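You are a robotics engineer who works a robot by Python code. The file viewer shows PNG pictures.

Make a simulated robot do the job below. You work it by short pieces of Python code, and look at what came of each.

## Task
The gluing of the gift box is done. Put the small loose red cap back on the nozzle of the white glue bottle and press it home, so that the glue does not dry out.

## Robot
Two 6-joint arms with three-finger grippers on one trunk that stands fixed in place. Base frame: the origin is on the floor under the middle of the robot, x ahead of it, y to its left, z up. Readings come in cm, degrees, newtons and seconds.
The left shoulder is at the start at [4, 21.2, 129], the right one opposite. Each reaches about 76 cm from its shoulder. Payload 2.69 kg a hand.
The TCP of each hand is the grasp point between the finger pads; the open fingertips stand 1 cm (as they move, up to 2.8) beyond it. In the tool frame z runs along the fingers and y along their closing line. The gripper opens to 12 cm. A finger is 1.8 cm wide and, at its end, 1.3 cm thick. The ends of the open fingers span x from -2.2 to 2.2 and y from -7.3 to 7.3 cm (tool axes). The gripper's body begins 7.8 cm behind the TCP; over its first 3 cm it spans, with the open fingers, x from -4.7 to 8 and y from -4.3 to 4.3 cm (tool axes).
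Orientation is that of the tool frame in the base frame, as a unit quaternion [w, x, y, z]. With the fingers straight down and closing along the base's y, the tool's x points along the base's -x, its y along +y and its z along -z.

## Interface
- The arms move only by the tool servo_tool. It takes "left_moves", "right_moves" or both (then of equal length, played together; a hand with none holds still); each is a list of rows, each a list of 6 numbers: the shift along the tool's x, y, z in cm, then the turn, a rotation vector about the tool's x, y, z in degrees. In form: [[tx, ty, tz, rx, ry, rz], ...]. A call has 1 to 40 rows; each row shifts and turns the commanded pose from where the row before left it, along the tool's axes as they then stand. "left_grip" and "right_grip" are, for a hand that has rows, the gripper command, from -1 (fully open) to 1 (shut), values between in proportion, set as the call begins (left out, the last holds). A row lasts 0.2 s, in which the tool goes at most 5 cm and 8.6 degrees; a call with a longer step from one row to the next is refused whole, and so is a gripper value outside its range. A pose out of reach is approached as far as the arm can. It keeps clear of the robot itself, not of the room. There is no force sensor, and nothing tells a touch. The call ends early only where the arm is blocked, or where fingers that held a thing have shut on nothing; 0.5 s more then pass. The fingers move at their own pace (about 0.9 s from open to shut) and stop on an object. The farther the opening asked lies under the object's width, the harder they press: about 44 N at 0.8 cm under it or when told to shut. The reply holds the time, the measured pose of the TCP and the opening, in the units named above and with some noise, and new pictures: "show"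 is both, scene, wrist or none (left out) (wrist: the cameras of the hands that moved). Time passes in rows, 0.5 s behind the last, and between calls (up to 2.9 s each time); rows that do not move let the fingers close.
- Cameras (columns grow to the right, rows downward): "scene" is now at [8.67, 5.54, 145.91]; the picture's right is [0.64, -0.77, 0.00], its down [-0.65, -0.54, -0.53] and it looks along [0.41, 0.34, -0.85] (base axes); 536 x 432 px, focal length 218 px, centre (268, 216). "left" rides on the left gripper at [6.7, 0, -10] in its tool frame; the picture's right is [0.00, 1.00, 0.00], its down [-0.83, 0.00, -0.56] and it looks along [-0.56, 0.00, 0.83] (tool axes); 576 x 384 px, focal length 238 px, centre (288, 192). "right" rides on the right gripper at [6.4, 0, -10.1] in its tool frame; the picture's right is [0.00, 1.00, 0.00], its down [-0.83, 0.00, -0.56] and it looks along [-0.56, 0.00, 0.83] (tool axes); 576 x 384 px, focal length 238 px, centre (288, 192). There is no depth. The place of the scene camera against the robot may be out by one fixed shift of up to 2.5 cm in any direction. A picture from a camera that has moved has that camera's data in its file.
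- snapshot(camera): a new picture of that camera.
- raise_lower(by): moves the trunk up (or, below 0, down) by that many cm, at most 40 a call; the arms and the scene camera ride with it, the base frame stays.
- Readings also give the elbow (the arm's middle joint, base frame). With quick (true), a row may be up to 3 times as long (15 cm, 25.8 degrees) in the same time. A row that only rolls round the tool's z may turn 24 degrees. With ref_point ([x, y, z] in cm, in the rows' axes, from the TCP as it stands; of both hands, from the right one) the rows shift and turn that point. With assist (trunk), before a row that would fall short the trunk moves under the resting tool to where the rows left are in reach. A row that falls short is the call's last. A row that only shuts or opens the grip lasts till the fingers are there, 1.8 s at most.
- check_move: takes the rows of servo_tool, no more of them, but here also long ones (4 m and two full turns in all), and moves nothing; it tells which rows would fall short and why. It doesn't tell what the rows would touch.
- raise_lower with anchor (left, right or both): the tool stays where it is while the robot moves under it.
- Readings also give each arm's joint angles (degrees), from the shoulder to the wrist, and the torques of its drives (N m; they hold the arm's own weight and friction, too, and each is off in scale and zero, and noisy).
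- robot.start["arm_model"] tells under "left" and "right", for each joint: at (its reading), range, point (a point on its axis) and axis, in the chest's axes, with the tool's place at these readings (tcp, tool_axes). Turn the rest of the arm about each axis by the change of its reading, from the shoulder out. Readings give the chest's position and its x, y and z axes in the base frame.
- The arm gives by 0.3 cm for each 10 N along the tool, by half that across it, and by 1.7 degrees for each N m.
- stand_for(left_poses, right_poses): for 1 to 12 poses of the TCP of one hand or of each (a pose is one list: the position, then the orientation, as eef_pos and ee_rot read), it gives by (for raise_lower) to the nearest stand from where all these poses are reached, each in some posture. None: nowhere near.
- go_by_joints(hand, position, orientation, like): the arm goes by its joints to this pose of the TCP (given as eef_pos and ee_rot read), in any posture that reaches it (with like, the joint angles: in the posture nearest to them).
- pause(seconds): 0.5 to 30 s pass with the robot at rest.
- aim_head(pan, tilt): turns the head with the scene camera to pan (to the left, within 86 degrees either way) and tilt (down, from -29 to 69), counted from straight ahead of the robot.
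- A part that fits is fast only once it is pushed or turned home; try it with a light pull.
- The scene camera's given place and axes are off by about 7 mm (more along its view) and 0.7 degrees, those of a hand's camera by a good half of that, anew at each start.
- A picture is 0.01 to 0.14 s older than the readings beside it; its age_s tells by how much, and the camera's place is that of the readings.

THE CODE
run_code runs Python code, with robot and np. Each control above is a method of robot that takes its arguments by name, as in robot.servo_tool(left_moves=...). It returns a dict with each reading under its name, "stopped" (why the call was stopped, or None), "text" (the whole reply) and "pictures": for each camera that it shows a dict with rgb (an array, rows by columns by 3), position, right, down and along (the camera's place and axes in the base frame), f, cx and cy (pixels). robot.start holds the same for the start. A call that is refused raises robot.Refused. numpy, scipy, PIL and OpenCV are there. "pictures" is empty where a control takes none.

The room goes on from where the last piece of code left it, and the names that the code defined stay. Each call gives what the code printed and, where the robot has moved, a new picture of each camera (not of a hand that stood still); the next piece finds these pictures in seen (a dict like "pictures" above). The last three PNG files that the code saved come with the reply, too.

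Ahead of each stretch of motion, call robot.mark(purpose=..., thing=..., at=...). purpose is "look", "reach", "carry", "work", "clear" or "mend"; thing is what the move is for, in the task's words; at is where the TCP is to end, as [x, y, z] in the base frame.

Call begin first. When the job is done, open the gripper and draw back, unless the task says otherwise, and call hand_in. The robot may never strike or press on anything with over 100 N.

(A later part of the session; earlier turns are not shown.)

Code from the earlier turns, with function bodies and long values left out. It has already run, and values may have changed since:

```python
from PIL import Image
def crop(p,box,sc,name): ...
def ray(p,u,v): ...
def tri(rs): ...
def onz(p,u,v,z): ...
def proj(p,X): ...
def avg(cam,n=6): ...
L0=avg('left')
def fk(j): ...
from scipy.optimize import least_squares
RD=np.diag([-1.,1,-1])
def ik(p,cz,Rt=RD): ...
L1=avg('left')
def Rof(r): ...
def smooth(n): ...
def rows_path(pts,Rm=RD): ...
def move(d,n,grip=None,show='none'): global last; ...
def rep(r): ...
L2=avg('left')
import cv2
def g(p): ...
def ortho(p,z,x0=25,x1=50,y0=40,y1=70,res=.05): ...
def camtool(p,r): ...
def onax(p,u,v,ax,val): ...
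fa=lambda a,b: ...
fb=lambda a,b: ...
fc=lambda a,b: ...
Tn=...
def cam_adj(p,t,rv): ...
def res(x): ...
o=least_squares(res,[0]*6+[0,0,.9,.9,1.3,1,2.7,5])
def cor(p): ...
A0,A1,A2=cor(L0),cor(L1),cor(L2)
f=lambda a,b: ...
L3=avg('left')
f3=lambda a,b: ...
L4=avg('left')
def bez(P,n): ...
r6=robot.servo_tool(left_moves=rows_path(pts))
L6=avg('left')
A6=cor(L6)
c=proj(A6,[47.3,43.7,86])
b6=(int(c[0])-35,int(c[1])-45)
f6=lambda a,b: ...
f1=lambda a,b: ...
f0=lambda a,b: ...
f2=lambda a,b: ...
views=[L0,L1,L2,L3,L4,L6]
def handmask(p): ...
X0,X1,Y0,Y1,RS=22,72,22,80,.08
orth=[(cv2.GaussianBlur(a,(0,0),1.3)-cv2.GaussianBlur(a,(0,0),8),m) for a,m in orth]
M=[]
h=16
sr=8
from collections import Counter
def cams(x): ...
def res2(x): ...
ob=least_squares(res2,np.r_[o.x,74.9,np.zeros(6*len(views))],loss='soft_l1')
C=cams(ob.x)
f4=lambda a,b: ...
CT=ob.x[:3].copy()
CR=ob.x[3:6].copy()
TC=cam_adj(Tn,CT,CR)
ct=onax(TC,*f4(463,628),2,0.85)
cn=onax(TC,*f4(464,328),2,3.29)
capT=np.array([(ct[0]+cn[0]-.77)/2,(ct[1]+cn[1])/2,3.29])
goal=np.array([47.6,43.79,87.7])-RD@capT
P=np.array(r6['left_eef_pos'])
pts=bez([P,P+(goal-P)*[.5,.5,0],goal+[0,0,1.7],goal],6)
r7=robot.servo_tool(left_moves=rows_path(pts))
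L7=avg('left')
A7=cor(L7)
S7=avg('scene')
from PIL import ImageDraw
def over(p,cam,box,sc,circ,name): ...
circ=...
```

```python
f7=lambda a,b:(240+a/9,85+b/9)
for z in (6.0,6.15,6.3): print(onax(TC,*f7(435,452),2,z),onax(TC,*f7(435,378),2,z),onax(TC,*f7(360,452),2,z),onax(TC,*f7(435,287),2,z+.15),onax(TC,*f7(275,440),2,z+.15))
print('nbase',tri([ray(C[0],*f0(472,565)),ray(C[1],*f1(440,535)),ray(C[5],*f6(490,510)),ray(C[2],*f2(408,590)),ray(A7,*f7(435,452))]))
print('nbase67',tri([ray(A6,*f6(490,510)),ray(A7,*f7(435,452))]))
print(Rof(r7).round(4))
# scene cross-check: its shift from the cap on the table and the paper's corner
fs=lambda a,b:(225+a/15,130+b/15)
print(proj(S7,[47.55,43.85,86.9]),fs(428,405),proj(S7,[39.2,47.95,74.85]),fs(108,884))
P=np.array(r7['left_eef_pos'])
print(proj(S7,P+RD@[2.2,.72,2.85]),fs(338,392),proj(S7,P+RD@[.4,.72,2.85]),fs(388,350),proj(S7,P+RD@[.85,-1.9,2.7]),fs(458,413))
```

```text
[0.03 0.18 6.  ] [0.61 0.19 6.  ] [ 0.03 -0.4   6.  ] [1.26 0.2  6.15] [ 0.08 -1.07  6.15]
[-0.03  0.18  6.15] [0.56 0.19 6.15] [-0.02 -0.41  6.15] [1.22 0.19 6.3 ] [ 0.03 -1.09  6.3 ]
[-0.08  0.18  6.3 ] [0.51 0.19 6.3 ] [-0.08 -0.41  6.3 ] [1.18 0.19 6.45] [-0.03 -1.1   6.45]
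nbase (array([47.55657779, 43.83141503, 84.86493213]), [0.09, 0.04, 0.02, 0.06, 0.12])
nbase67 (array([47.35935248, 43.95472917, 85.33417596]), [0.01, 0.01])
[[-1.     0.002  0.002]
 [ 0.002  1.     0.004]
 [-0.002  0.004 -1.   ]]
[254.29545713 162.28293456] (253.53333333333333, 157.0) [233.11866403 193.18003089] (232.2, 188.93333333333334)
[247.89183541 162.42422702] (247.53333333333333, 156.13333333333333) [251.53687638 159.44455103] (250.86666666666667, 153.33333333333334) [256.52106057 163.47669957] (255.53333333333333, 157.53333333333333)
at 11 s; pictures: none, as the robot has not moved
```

```python
robot.mark(purpose='carry',thing='small loose red cap',at=[47.33,43.92,89.2])
r8=robot.servo_tool(left_moves=[[.08,.05,.25,0,0,0],[.05,.03,.5,0,0,0],[0,0,.6,0,0,0],[0,0,.4,0,0,0]]);rep(r8)
L8=avg('left');A8=cor(L8);S8=avg('scene')
def view(r,Lp,Sp):
    zc=r['left_eef_pos'][2]-84.85
    over(Lp,TC,(240,85,335,190),9,[([capT[0],capT[1],zc],.59,'lime'),([capT[0],capT[1],zc+.15],1.27,'blue')],'a.png')
    crop(Sp,(225,130,285,190),15,'c.png')
view(r8,L8,S8)
```

```text
{'stopped': None, 'time': 11.8, 'left_eef_pos': [47.22, 43.93, 89.34], 'left_ee_rot': [0.001, 0.001, 1.0, 0.001], 'left_opening': 1.41, 'left_joint angles': [48.5, 29.5, 0.0, 52.5, 19.5, -103.9, -18.1], 'left_joint torques': [12.72, 4.93, -0.34, 4.48, 0.01, 0.07, -0.12], 'chest position': [0.02, -0.03, 123.0]}
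at 12 s; pictures: scene, left, a.png, c.png
```

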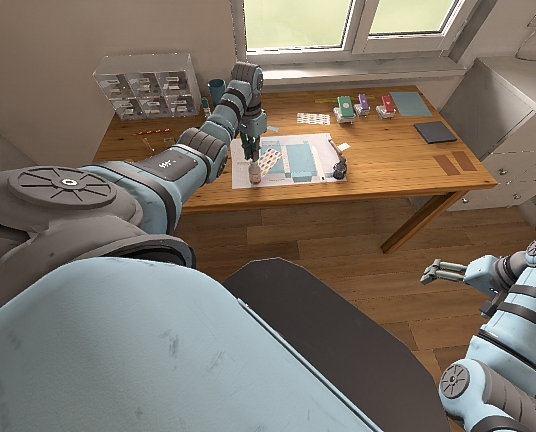

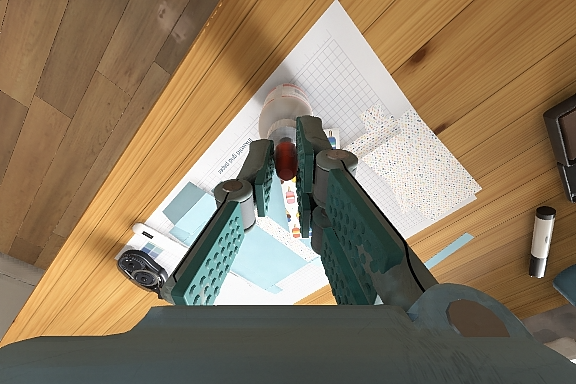

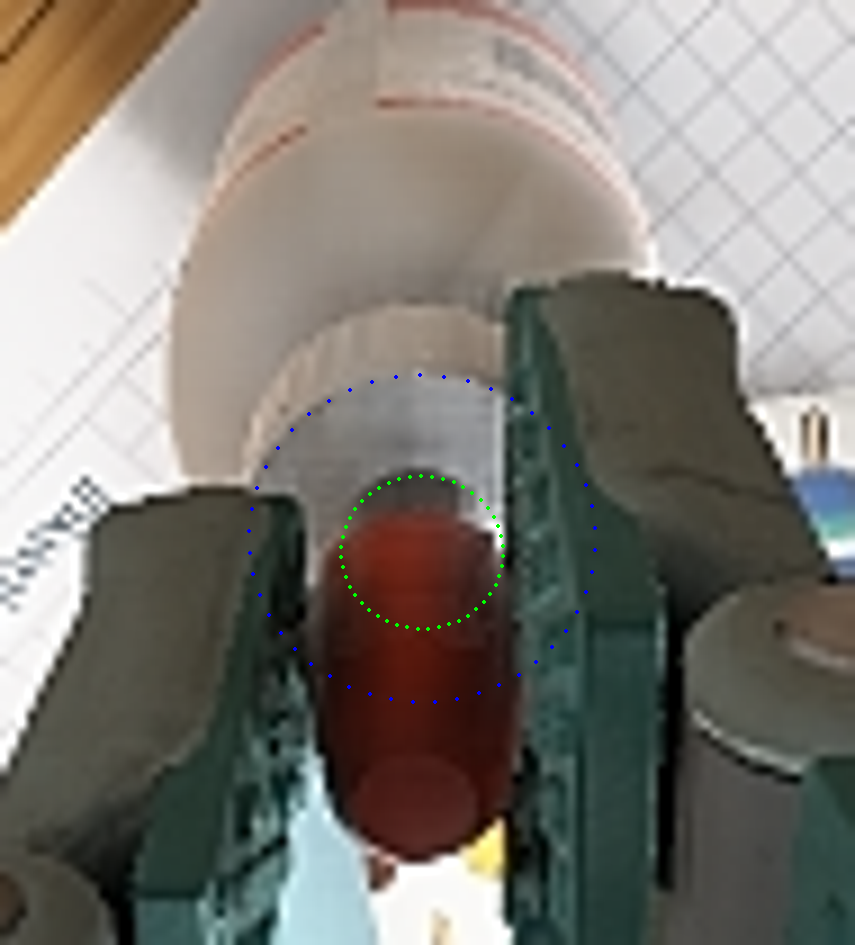

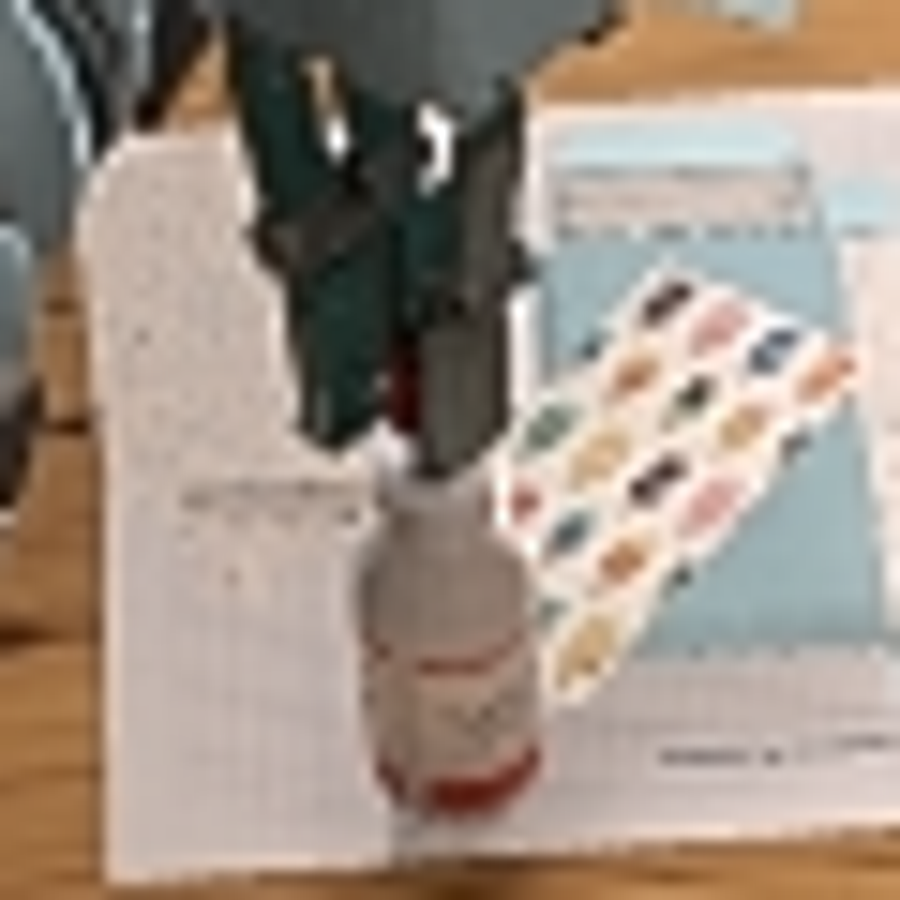

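```python
robot.mark(purpose='work',thing='small loose red cap on the nozzle of the white glue bottle',at=[47.3,43.9,87.9])
r9=robot.servo_tool(left_moves=[[0,-.02,d,0,0,0] if i==0 else [0,0,d,0,0,0] for i,d in enumerate([.3,.4,.35,.3,.2,.15])]);rep(r9)
L9=avg('left');S9=avg('scene');view(r9,L9,S9)
def force(r,r0):
    j=np.array(r['left_joint angles']);J=np.array([(fk(j+np.eye(7)[i]*.1)[0]-fk(j)[0])/100/np.radians(.1) for i in range(7)])
    return np.linalg.lstsq(J,np.array(r['left_joint torques'])-r0['left_joint torques'],rcond=None)[0].round(1)
print(force(r9,r8))
```

```text
{'stopped': None, 'time': 13.2, 'left_eef_pos': [47.34, 43.83, 87.77], 'left_ee_rot': [0.002, 0.001, 1.0, 0.002], 'left_opening': 1.41, 'left_joint angles': [47.9, 28.9, 0.0, 50.2, 19.1, -100.9, -18.5], 'left_joint torques': [9.66, 3.27, -0.41, 3.43, 0.34, -0.35, -0.01], 'chest position': [-0.04, -0.02, 122.89]}
[-1.2 -1.9 -5.5]
at 13 s; pictures: scene, left, a.png, c.png
```

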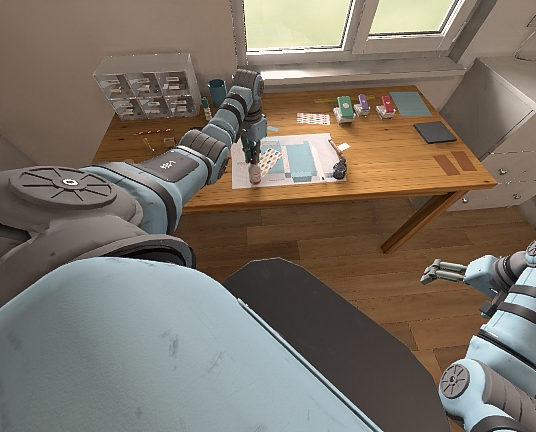

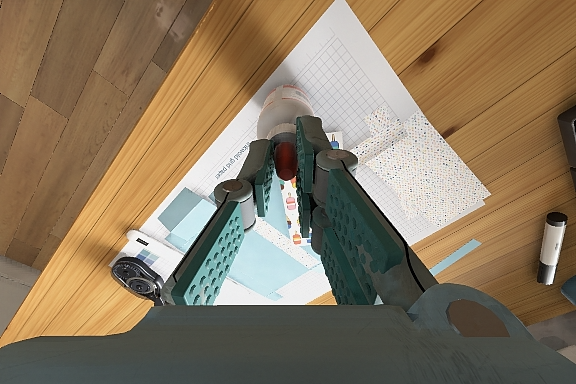

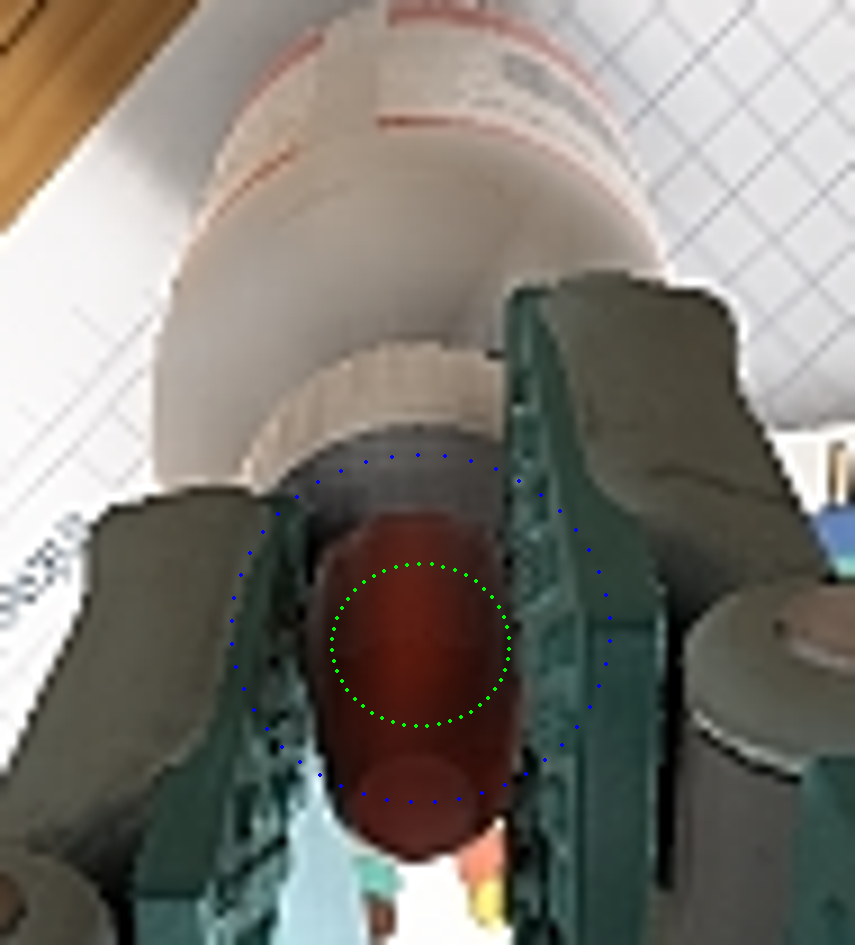

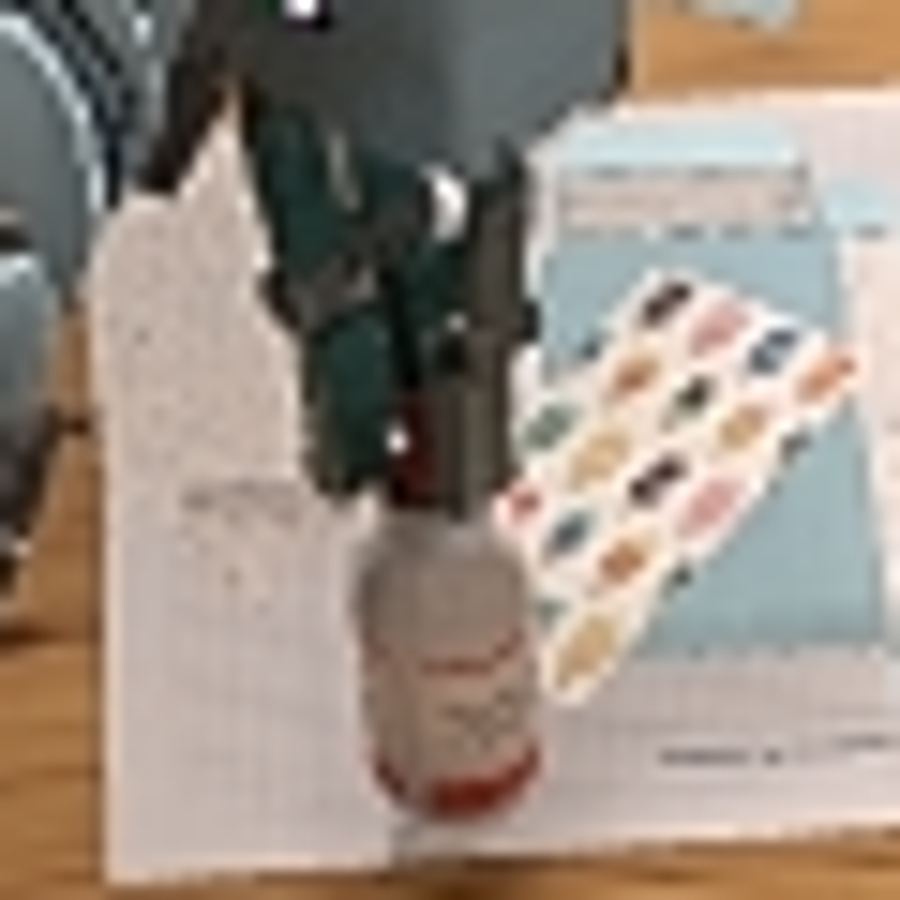

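```python
robot.mark(purpose='work',thing='small loose red cap on the nozzle of the white glue bottle',at=[47.3,43.85,87.6])
r10=robot.servo_tool(left_moves=[[0,0,d,0,0,0] for d in [.2,.2,.2,.1]]);rep(r10)
L10=avg('left');S10=avg('scene');view(r10,L10,S10)
print(force(r10,r8))
```

```text
{'stopped': None, 'time': 14.4, 'left_eef_pos': [47.34, 43.84, 87.75], 'left_ee_rot': [0.005, 0.001, 1.0, 0.005], 'left_opening': 1.41, 'left_joint angles': [48.0, 28.9, 0.0, 49.7, 19.0, -100.2, -18.6], 'left_joint torques': [3.58, 0.77, -0.14, 0.1, 0.47, -0.61, -0.08], 'chest position': [-0.16, -0.2, 122.81]}
[ -1.9  -2.8 -19. ]
at 14 s; pictures: scene, a.png, c.png
```

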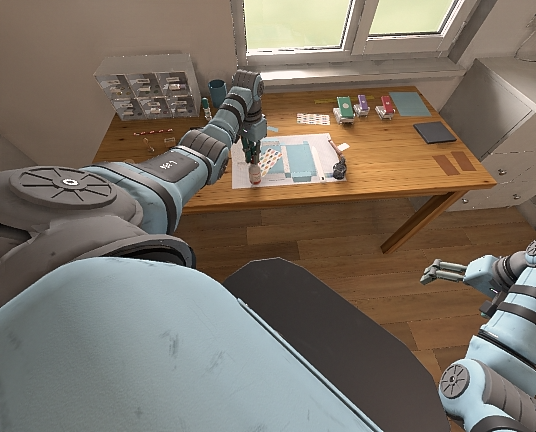

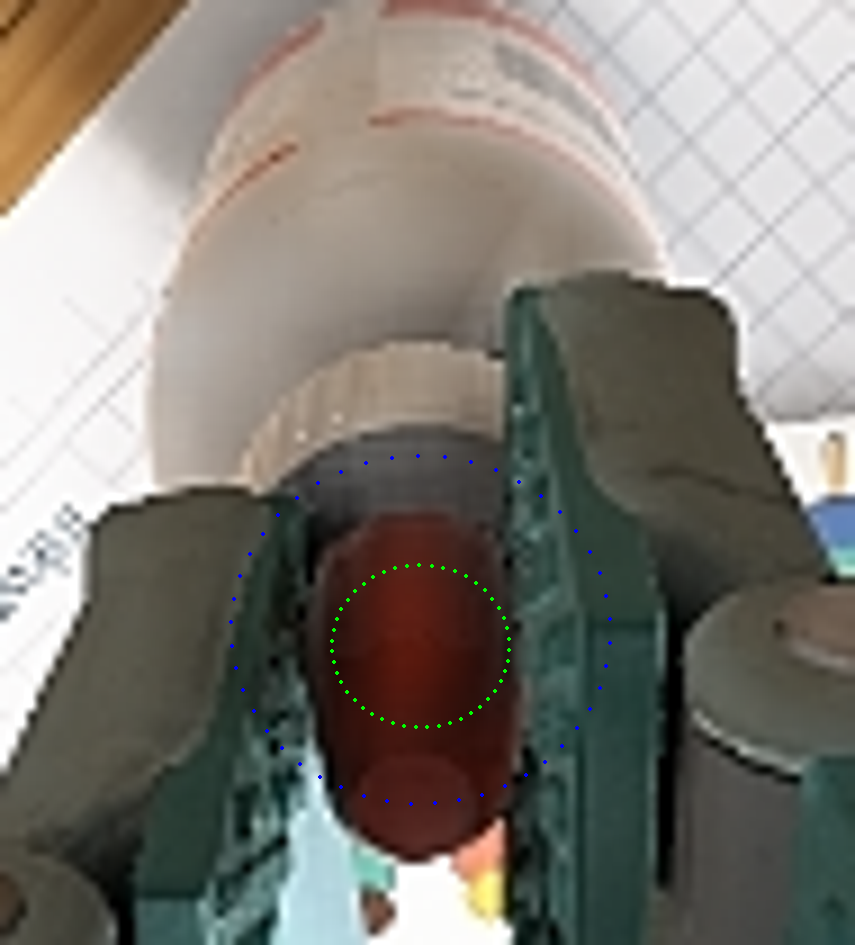

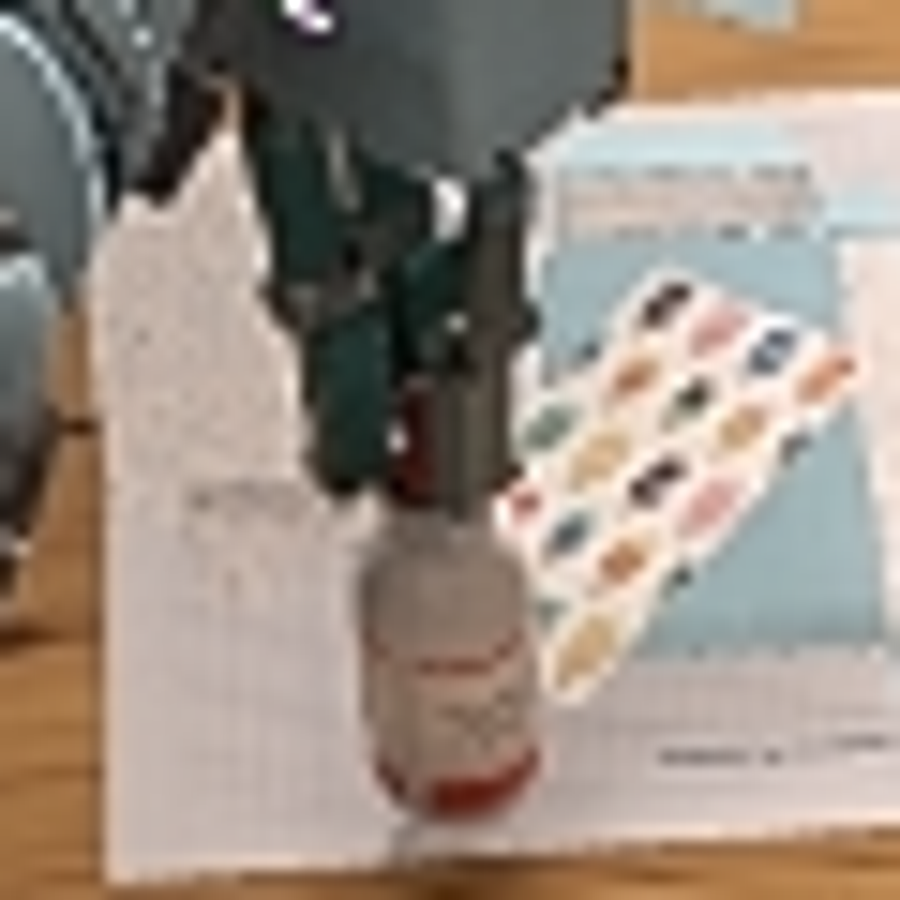

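```python
robot.mark(purpose='work',thing='small loose red cap (light pull to check that it is home)',at=[47.33,43.85,88.3])
r11=robot.servo_tool(left_moves=[[0,0,-d,0,0,0] for d in [.35,.45,.35,.25,.15]]);rep(r11)
L11=avg('left');S11=avg('scene');view(r11,L11,S11)
print(force(r11,r8))
```

```text
{'stopped': None, 'time': 15.6, 'left_eef_pos': [47.34, 43.94, 88.38], 'left_ee_rot': [0.001, 0.001, 1.0, 0.002], 'left_opening': 1.41, 'left_joint angles': [47.9, 29.1, 0.0, 51.5, 19.4, -102.3, -18.2], 'left_joint torques': [13.16, 5.3, -0.12, 4.93, 0.11, 0.11, -0.11], 'chest position': [0.06, 0.02, 122.89]}
[0.  0.2 1.2]
at 16 s; pictures: scene, left, a.png, c.png
```

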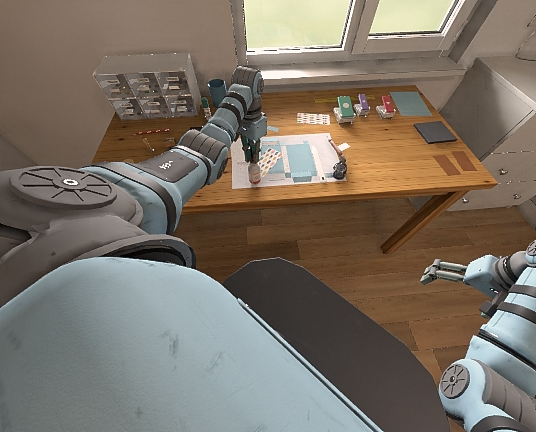

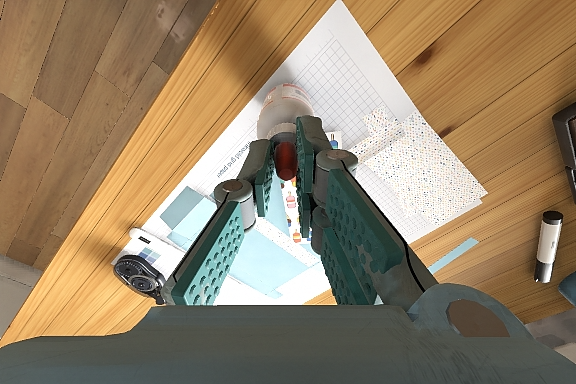

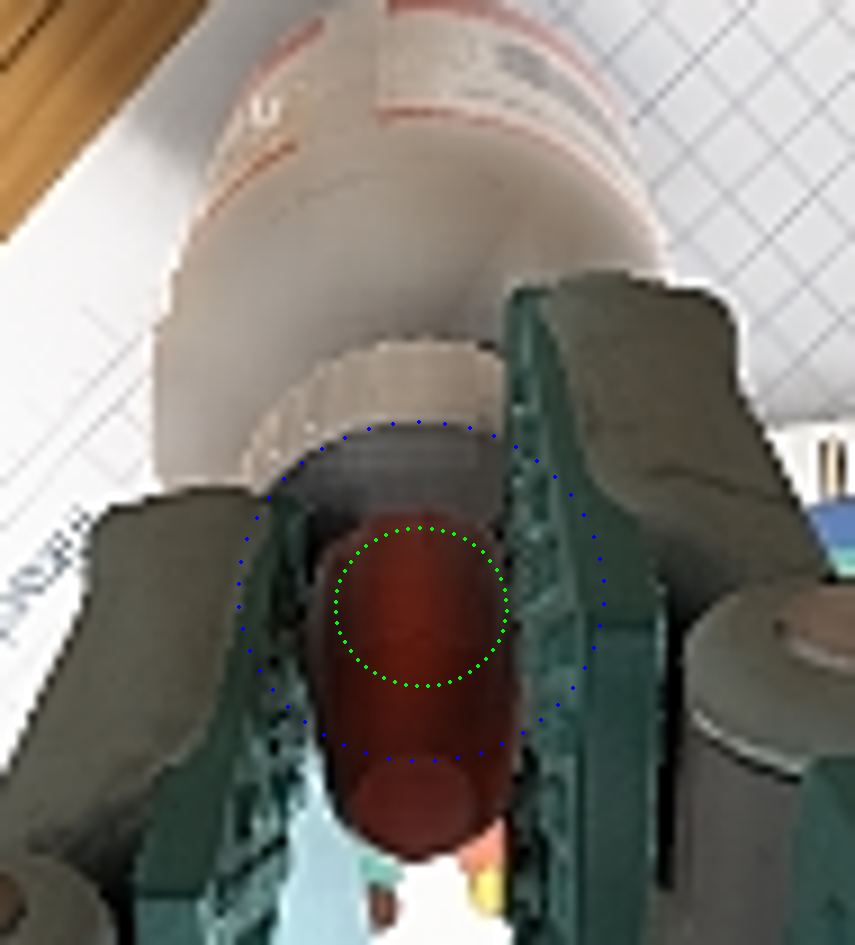

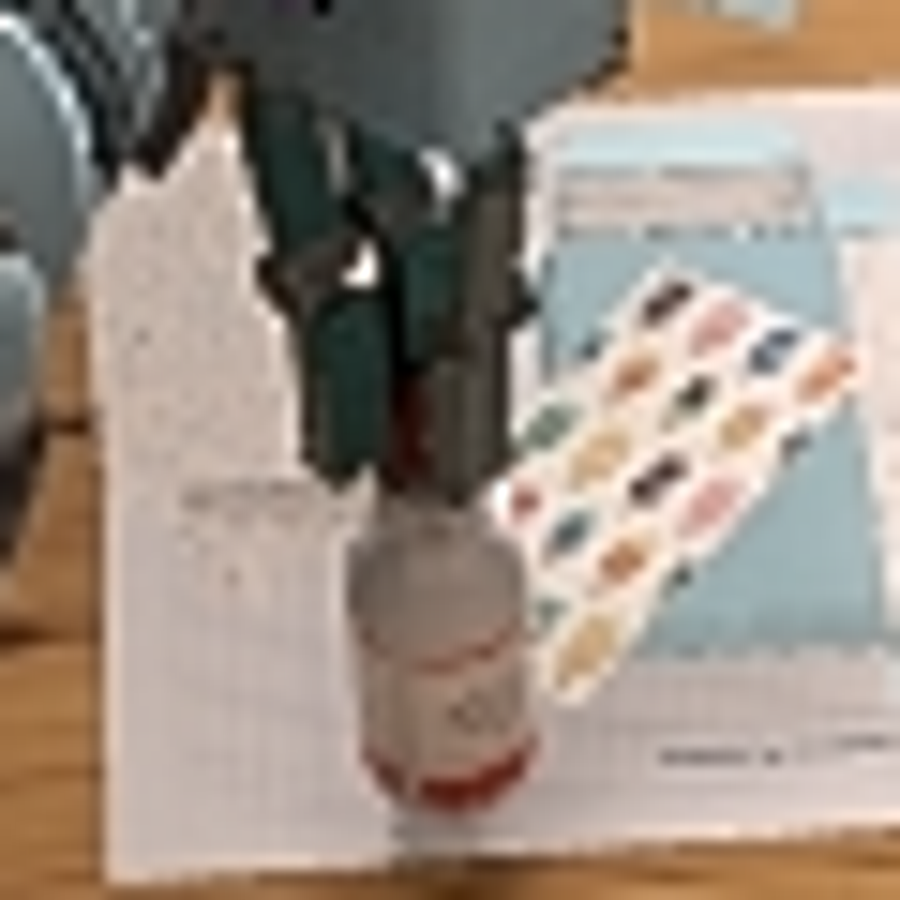

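```python
from scipy.ndimage import map_coordinates,gaussian_filter
def reg(pa,pb,poly,sig=.6):
    a=gaussian_filter(np.asarray(pa['rgb'],float),(sig,sig,0));b=gaussian_filter(np.asarray(pb['rgb'],float),(sig,sig,0))
    m=np.zeros(a.shape[:2],np.uint8);cv2.fillPoly(m,[np.array(poly)],1);v,u=np.nonzero(m);cu,cv_=u.mean(),v.mean()
    def f(x):
        uu=cu+(u-cu)*(1+x[2]/100)+x[0];vv=cv_+(v-cv_)*(1+x[2]/100)+x[1]
        return np.concatenate([map_coordinates(b[...,k],[vv,uu],order=3)*(1+x[3])+x[4]-a[v,u,k] for k in range(3)])
    return least_squares(f,np.zeros(5),loss='soft_l1',f_scale=4).x[:3].round(2)
bot=[[256,137],[256,120],[262,104],[272,88],[288,83],[304,90],[314,112],[295,114],[294,137]]
for n,p in (('8',L8),('10',L10),('11',L11)): print('hand',n,reg(L9,p,bot))
sb=[[248,166],[261,166],[262,185],[249,185]];sp=[[266,140],[320,140],[320,183],[266,183]]
for n,p in (('8',S8),('9',S9),('10',S10),('11',S11)): print('scene',n,reg(S7,p,sb),reg(S7,p,sp))
ims=[Image.fromarray(p['rgb'].astype(np.uint8)).crop((245,70,325,160)).resize((480,540),Image.BICUBIC) for p in (L8,L10,L11)]
Image.fromarray(np.hstack(ims)).save('a.png')
ims=[Image.fromarray(p['rgb'].astype(np.uint8)).crop((240,150,270,195)).resize((420,630),Image.BICUBIC) for p in (S8,S10,S11)]
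Image.fromarray(np.hstack(ims)).save('b.png')
```

```text
hand 8 [-0.24 -3.22 -7.38]
hand 10 [-0.29 -0.27  1.39]
hand 11 [-0.07 -0.7   1.25]
scene 8 [ 0.04 -0.02 -0.2 ] [ 0.    0.   -0.01]
scene 9 [-0.    0.02 -0.04] [-0.03  0.02 -0.09]
scene 10 [ 0.01  0.02 -0.53] [-0.13  0.07 -0.4 ]
scene 11 [-0.37 -0.42  0.48] [ 0.01 -0.01 -0.  ]
at 16 s; pictures: a.png, b.png
```

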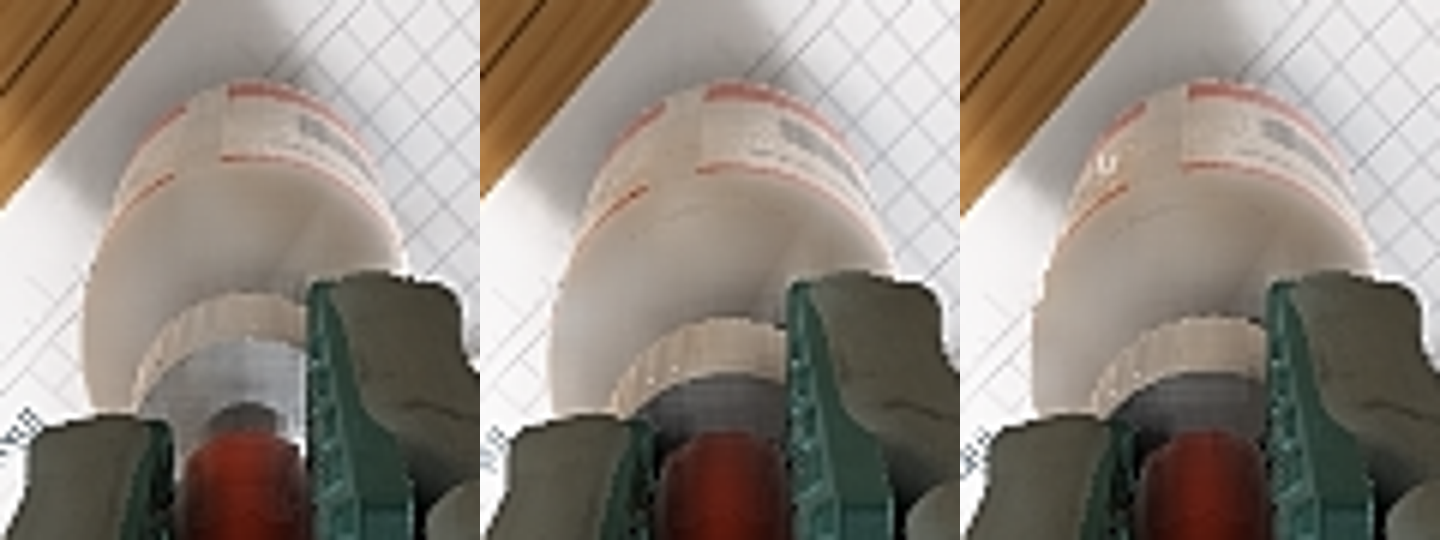

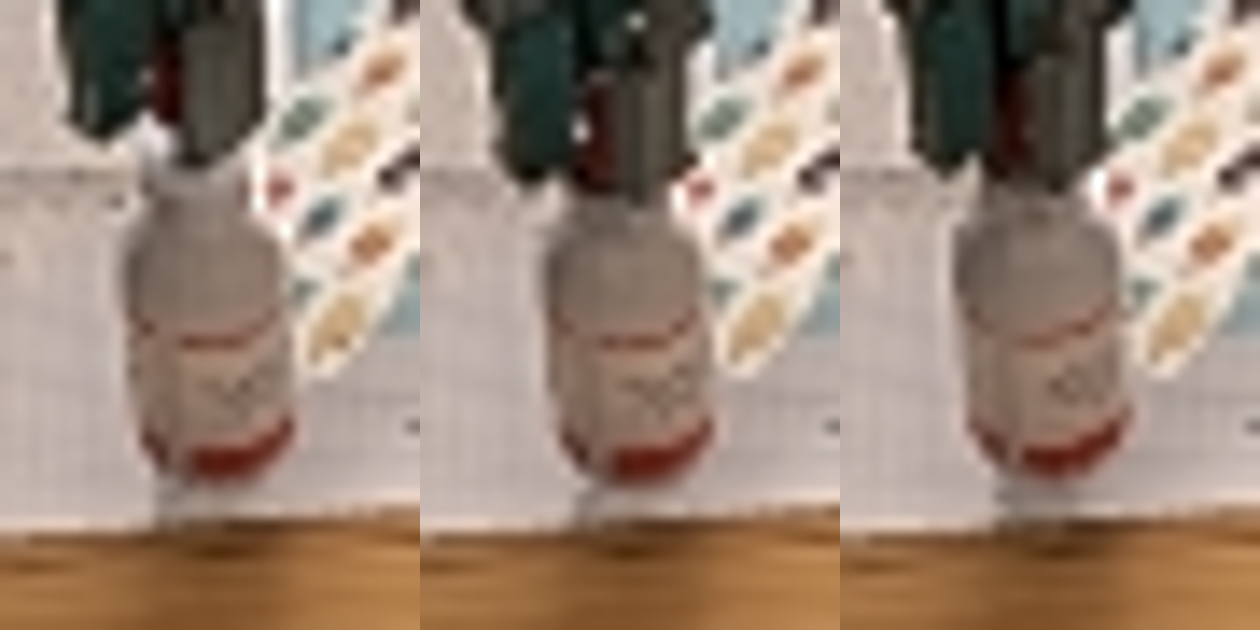

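```python
robot.mark(purpose='carry',thing='white glue bottle with its cap',at=[47.34,43.9,87.75])
r12=robot.servo_tool(left_moves=[[0,0,d,0,0,0] for d in [.25,.27,.16]]);rep(r12);print(force(r12,r8))
S12=avg('scene');sh=reg(S7,S12,sb);print(sh)
P=np.array(r12['left_eef_pos'])
for end in ([37,44,94],[37,46,94],[38,48,94],[38,48,93]):
    pts=bez([P,P+[0,0,6],[P[0]-1,P[1],end[2]],end],8)
    print(end,robot.check_move(left_moves=rows_path(pts))['text'],ik(np.array(end),123))
```

```text
{'stopped': None, 'time': 16.7, 'left_eef_pos': [47.34, 43.76, 87.77], 'left_ee_rot': [0.001, 0.001, 1.0, 0.002], 'left_opening': 1.41, 'left_joint angles': [47.8, 29.0, 0.0, 50.6, 19.3, -101.3, -18.4], 'left_joint torques': [10.49, 4.5, -0.31, 4.04, 0.29, 0.2, -0.03], 'chest position': [-0.04, -0.05, 122.84]}
[ 0.4  0.4 -4.7]
[-0.37  0.39 -0.21]
[37, 44, 94] left hand would fall short: row 5, 6, 7, 8 (row 5: joint 5 at its end (1 is at the shoulder); short by 1.2 cm and 0.0 degrees; another posture of the arm reaches the last pose; with assist the robot looks for a place from which the rows are in reach) (array([  24.,   50.,   94.,   52., -115.,    4.]), np.float64(0.155))
[37, 46, 94] left hand would fall short: row 5, 6, 7 (row 5: joint 5 at its end (1 is at the shoulder); short by 0.9 cm and 0.0 degrees; another posture of the arm reaches the last pose; with assist the robot looks for a place from which the rows are in reach) (array([  26.,   50.,   90.,   50., -115.,   -0.]), np.float64(0.008))
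[38, 48, 94] left hand would fall short: row 6 (row 6: joint 5 at its end (1 is at the shoulder); short by 2.7 cm and 0.0 degrees; another posture of the arm reaches the last pose; with assist the robot looks for a place from which the rows are in reach) (array([  30.,   49.,   82.,   46., -115.,   -7.]), np.float64(0.0))
[38, 48, 93] every row is in reach (array([  29.,   49.,   82.,   46., -113.,   -7.]), np.float64(0.0))
at 17 s; pictures: scene, left
```

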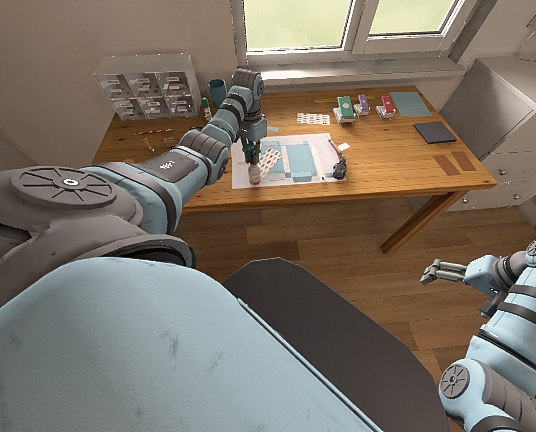

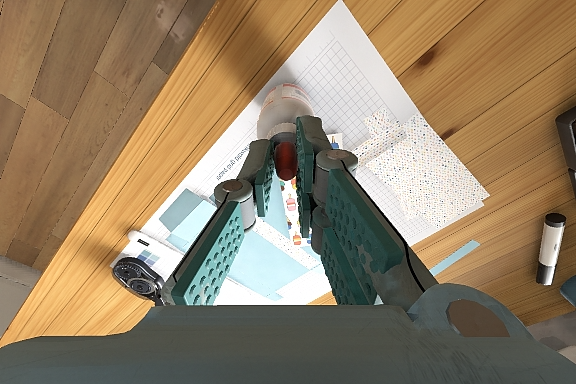

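```python
robot.mark(purpose='clear',thing='white glue bottle with its cap',at=[38,48,93])
r13=robot.servo_tool(left_moves=[[0]*6]*3+rows_path(pts),left_grip=-1.0);rep(r13)
L13=avg('left');A13=cor(L13);S13=avg('scene')
c=proj(A13,[47.55,43.85,83]).astype(int);bx=(c[0]-50,c[1]-60,c[0]+50,c[1]+55)
crop(L13,bx,8,'a.png')
over(L13,A13,bx,8,[([47.55,43.85,84.5],.77,'lime'),([47.55,43.85,86.95],.37,'yellow')],'b.png')
crop(S13,(225,135,285,195),14,'c.png')
```

```text
{'stopped': None, 'time': 20.1, 'left_eef_pos': [38.24, 48.15, 92.95], 'left_ee_rot': [0.002, 0.001, 1.0, 0.002], 'left_opening': 11.99, 'left_joint angles': [28.8, 49.0, 0.0, 81.6, 45.8, -112.9, -7.1], 'left_joint torques': [9.03, 8.39, -0.05, 3.45, -0.02, -0.01, -0.04], 'chest position': [-0.01, -0.01, 122.9]}
at 20 s; pictures: scene, left, a.png, b.png, c.png
```

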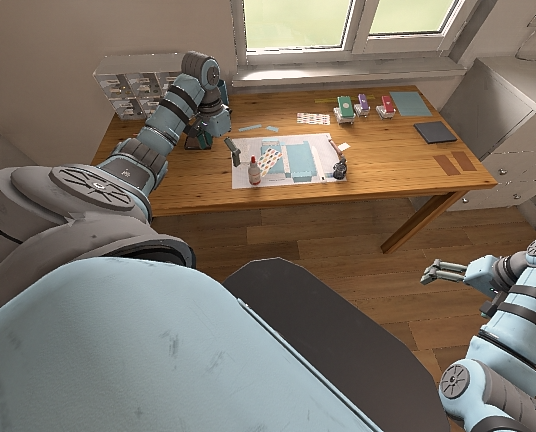

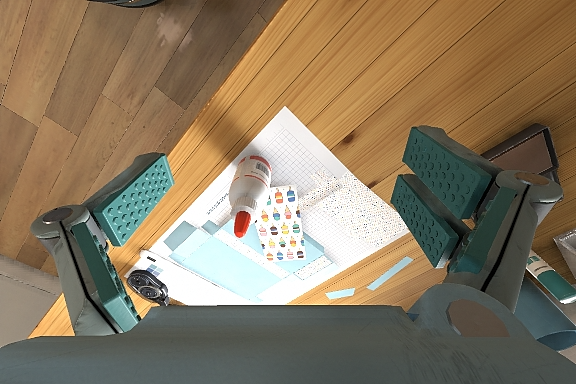

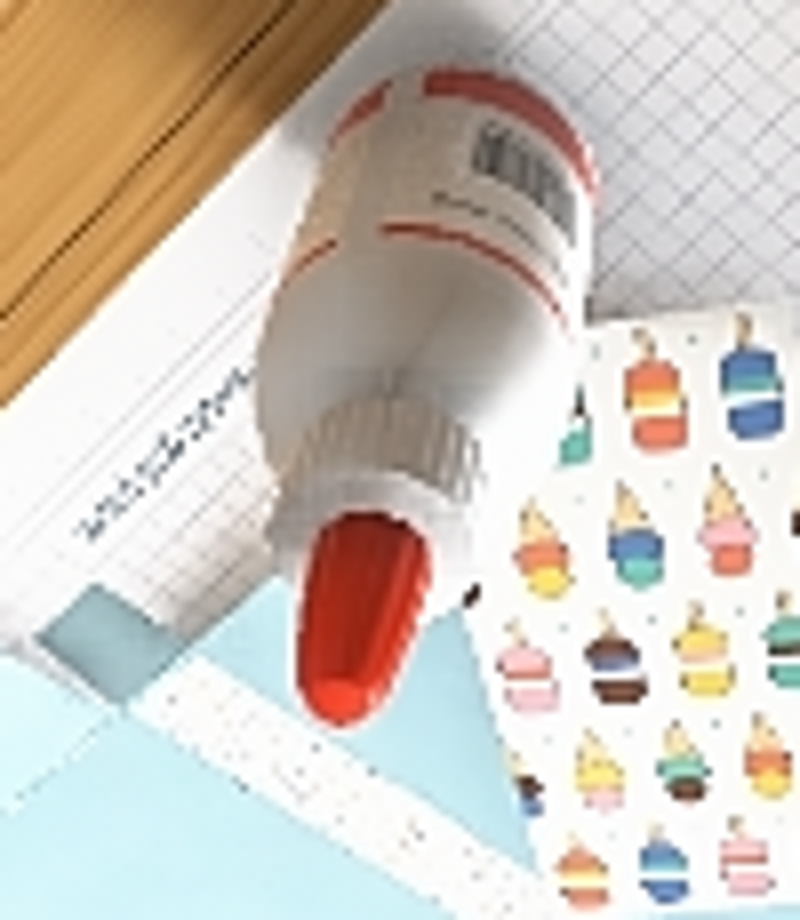

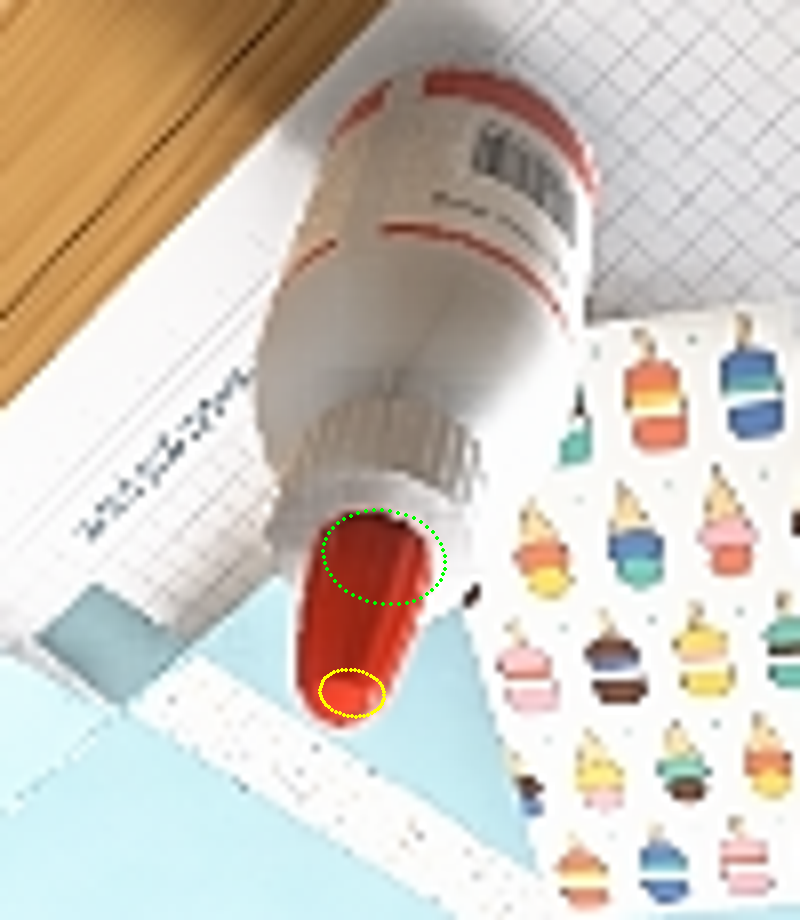

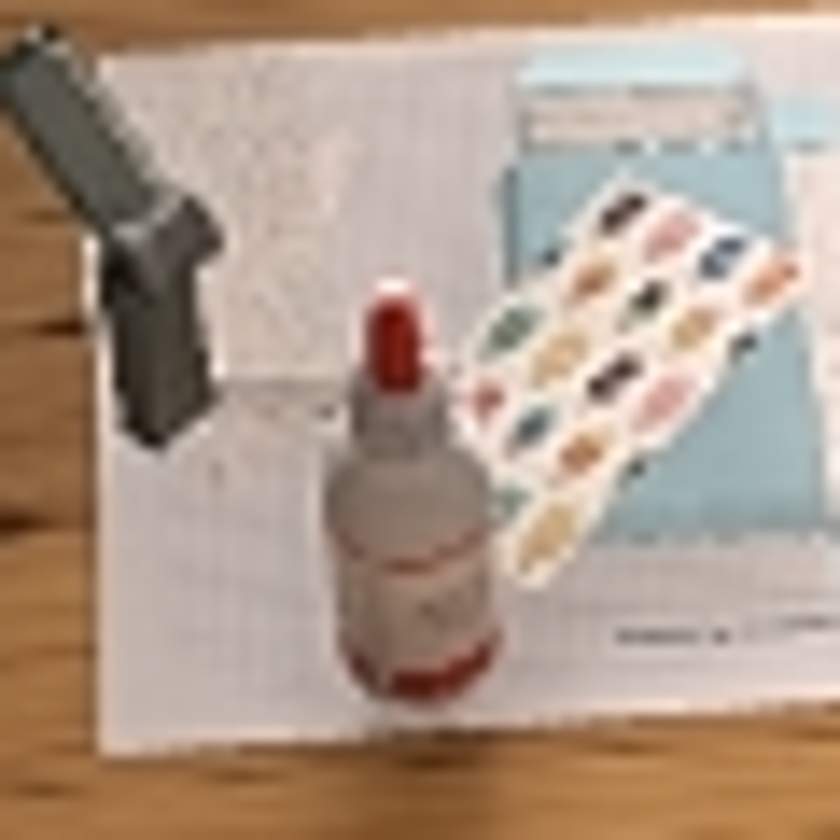

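Request:
hand_in()

```text
Handed in.
```

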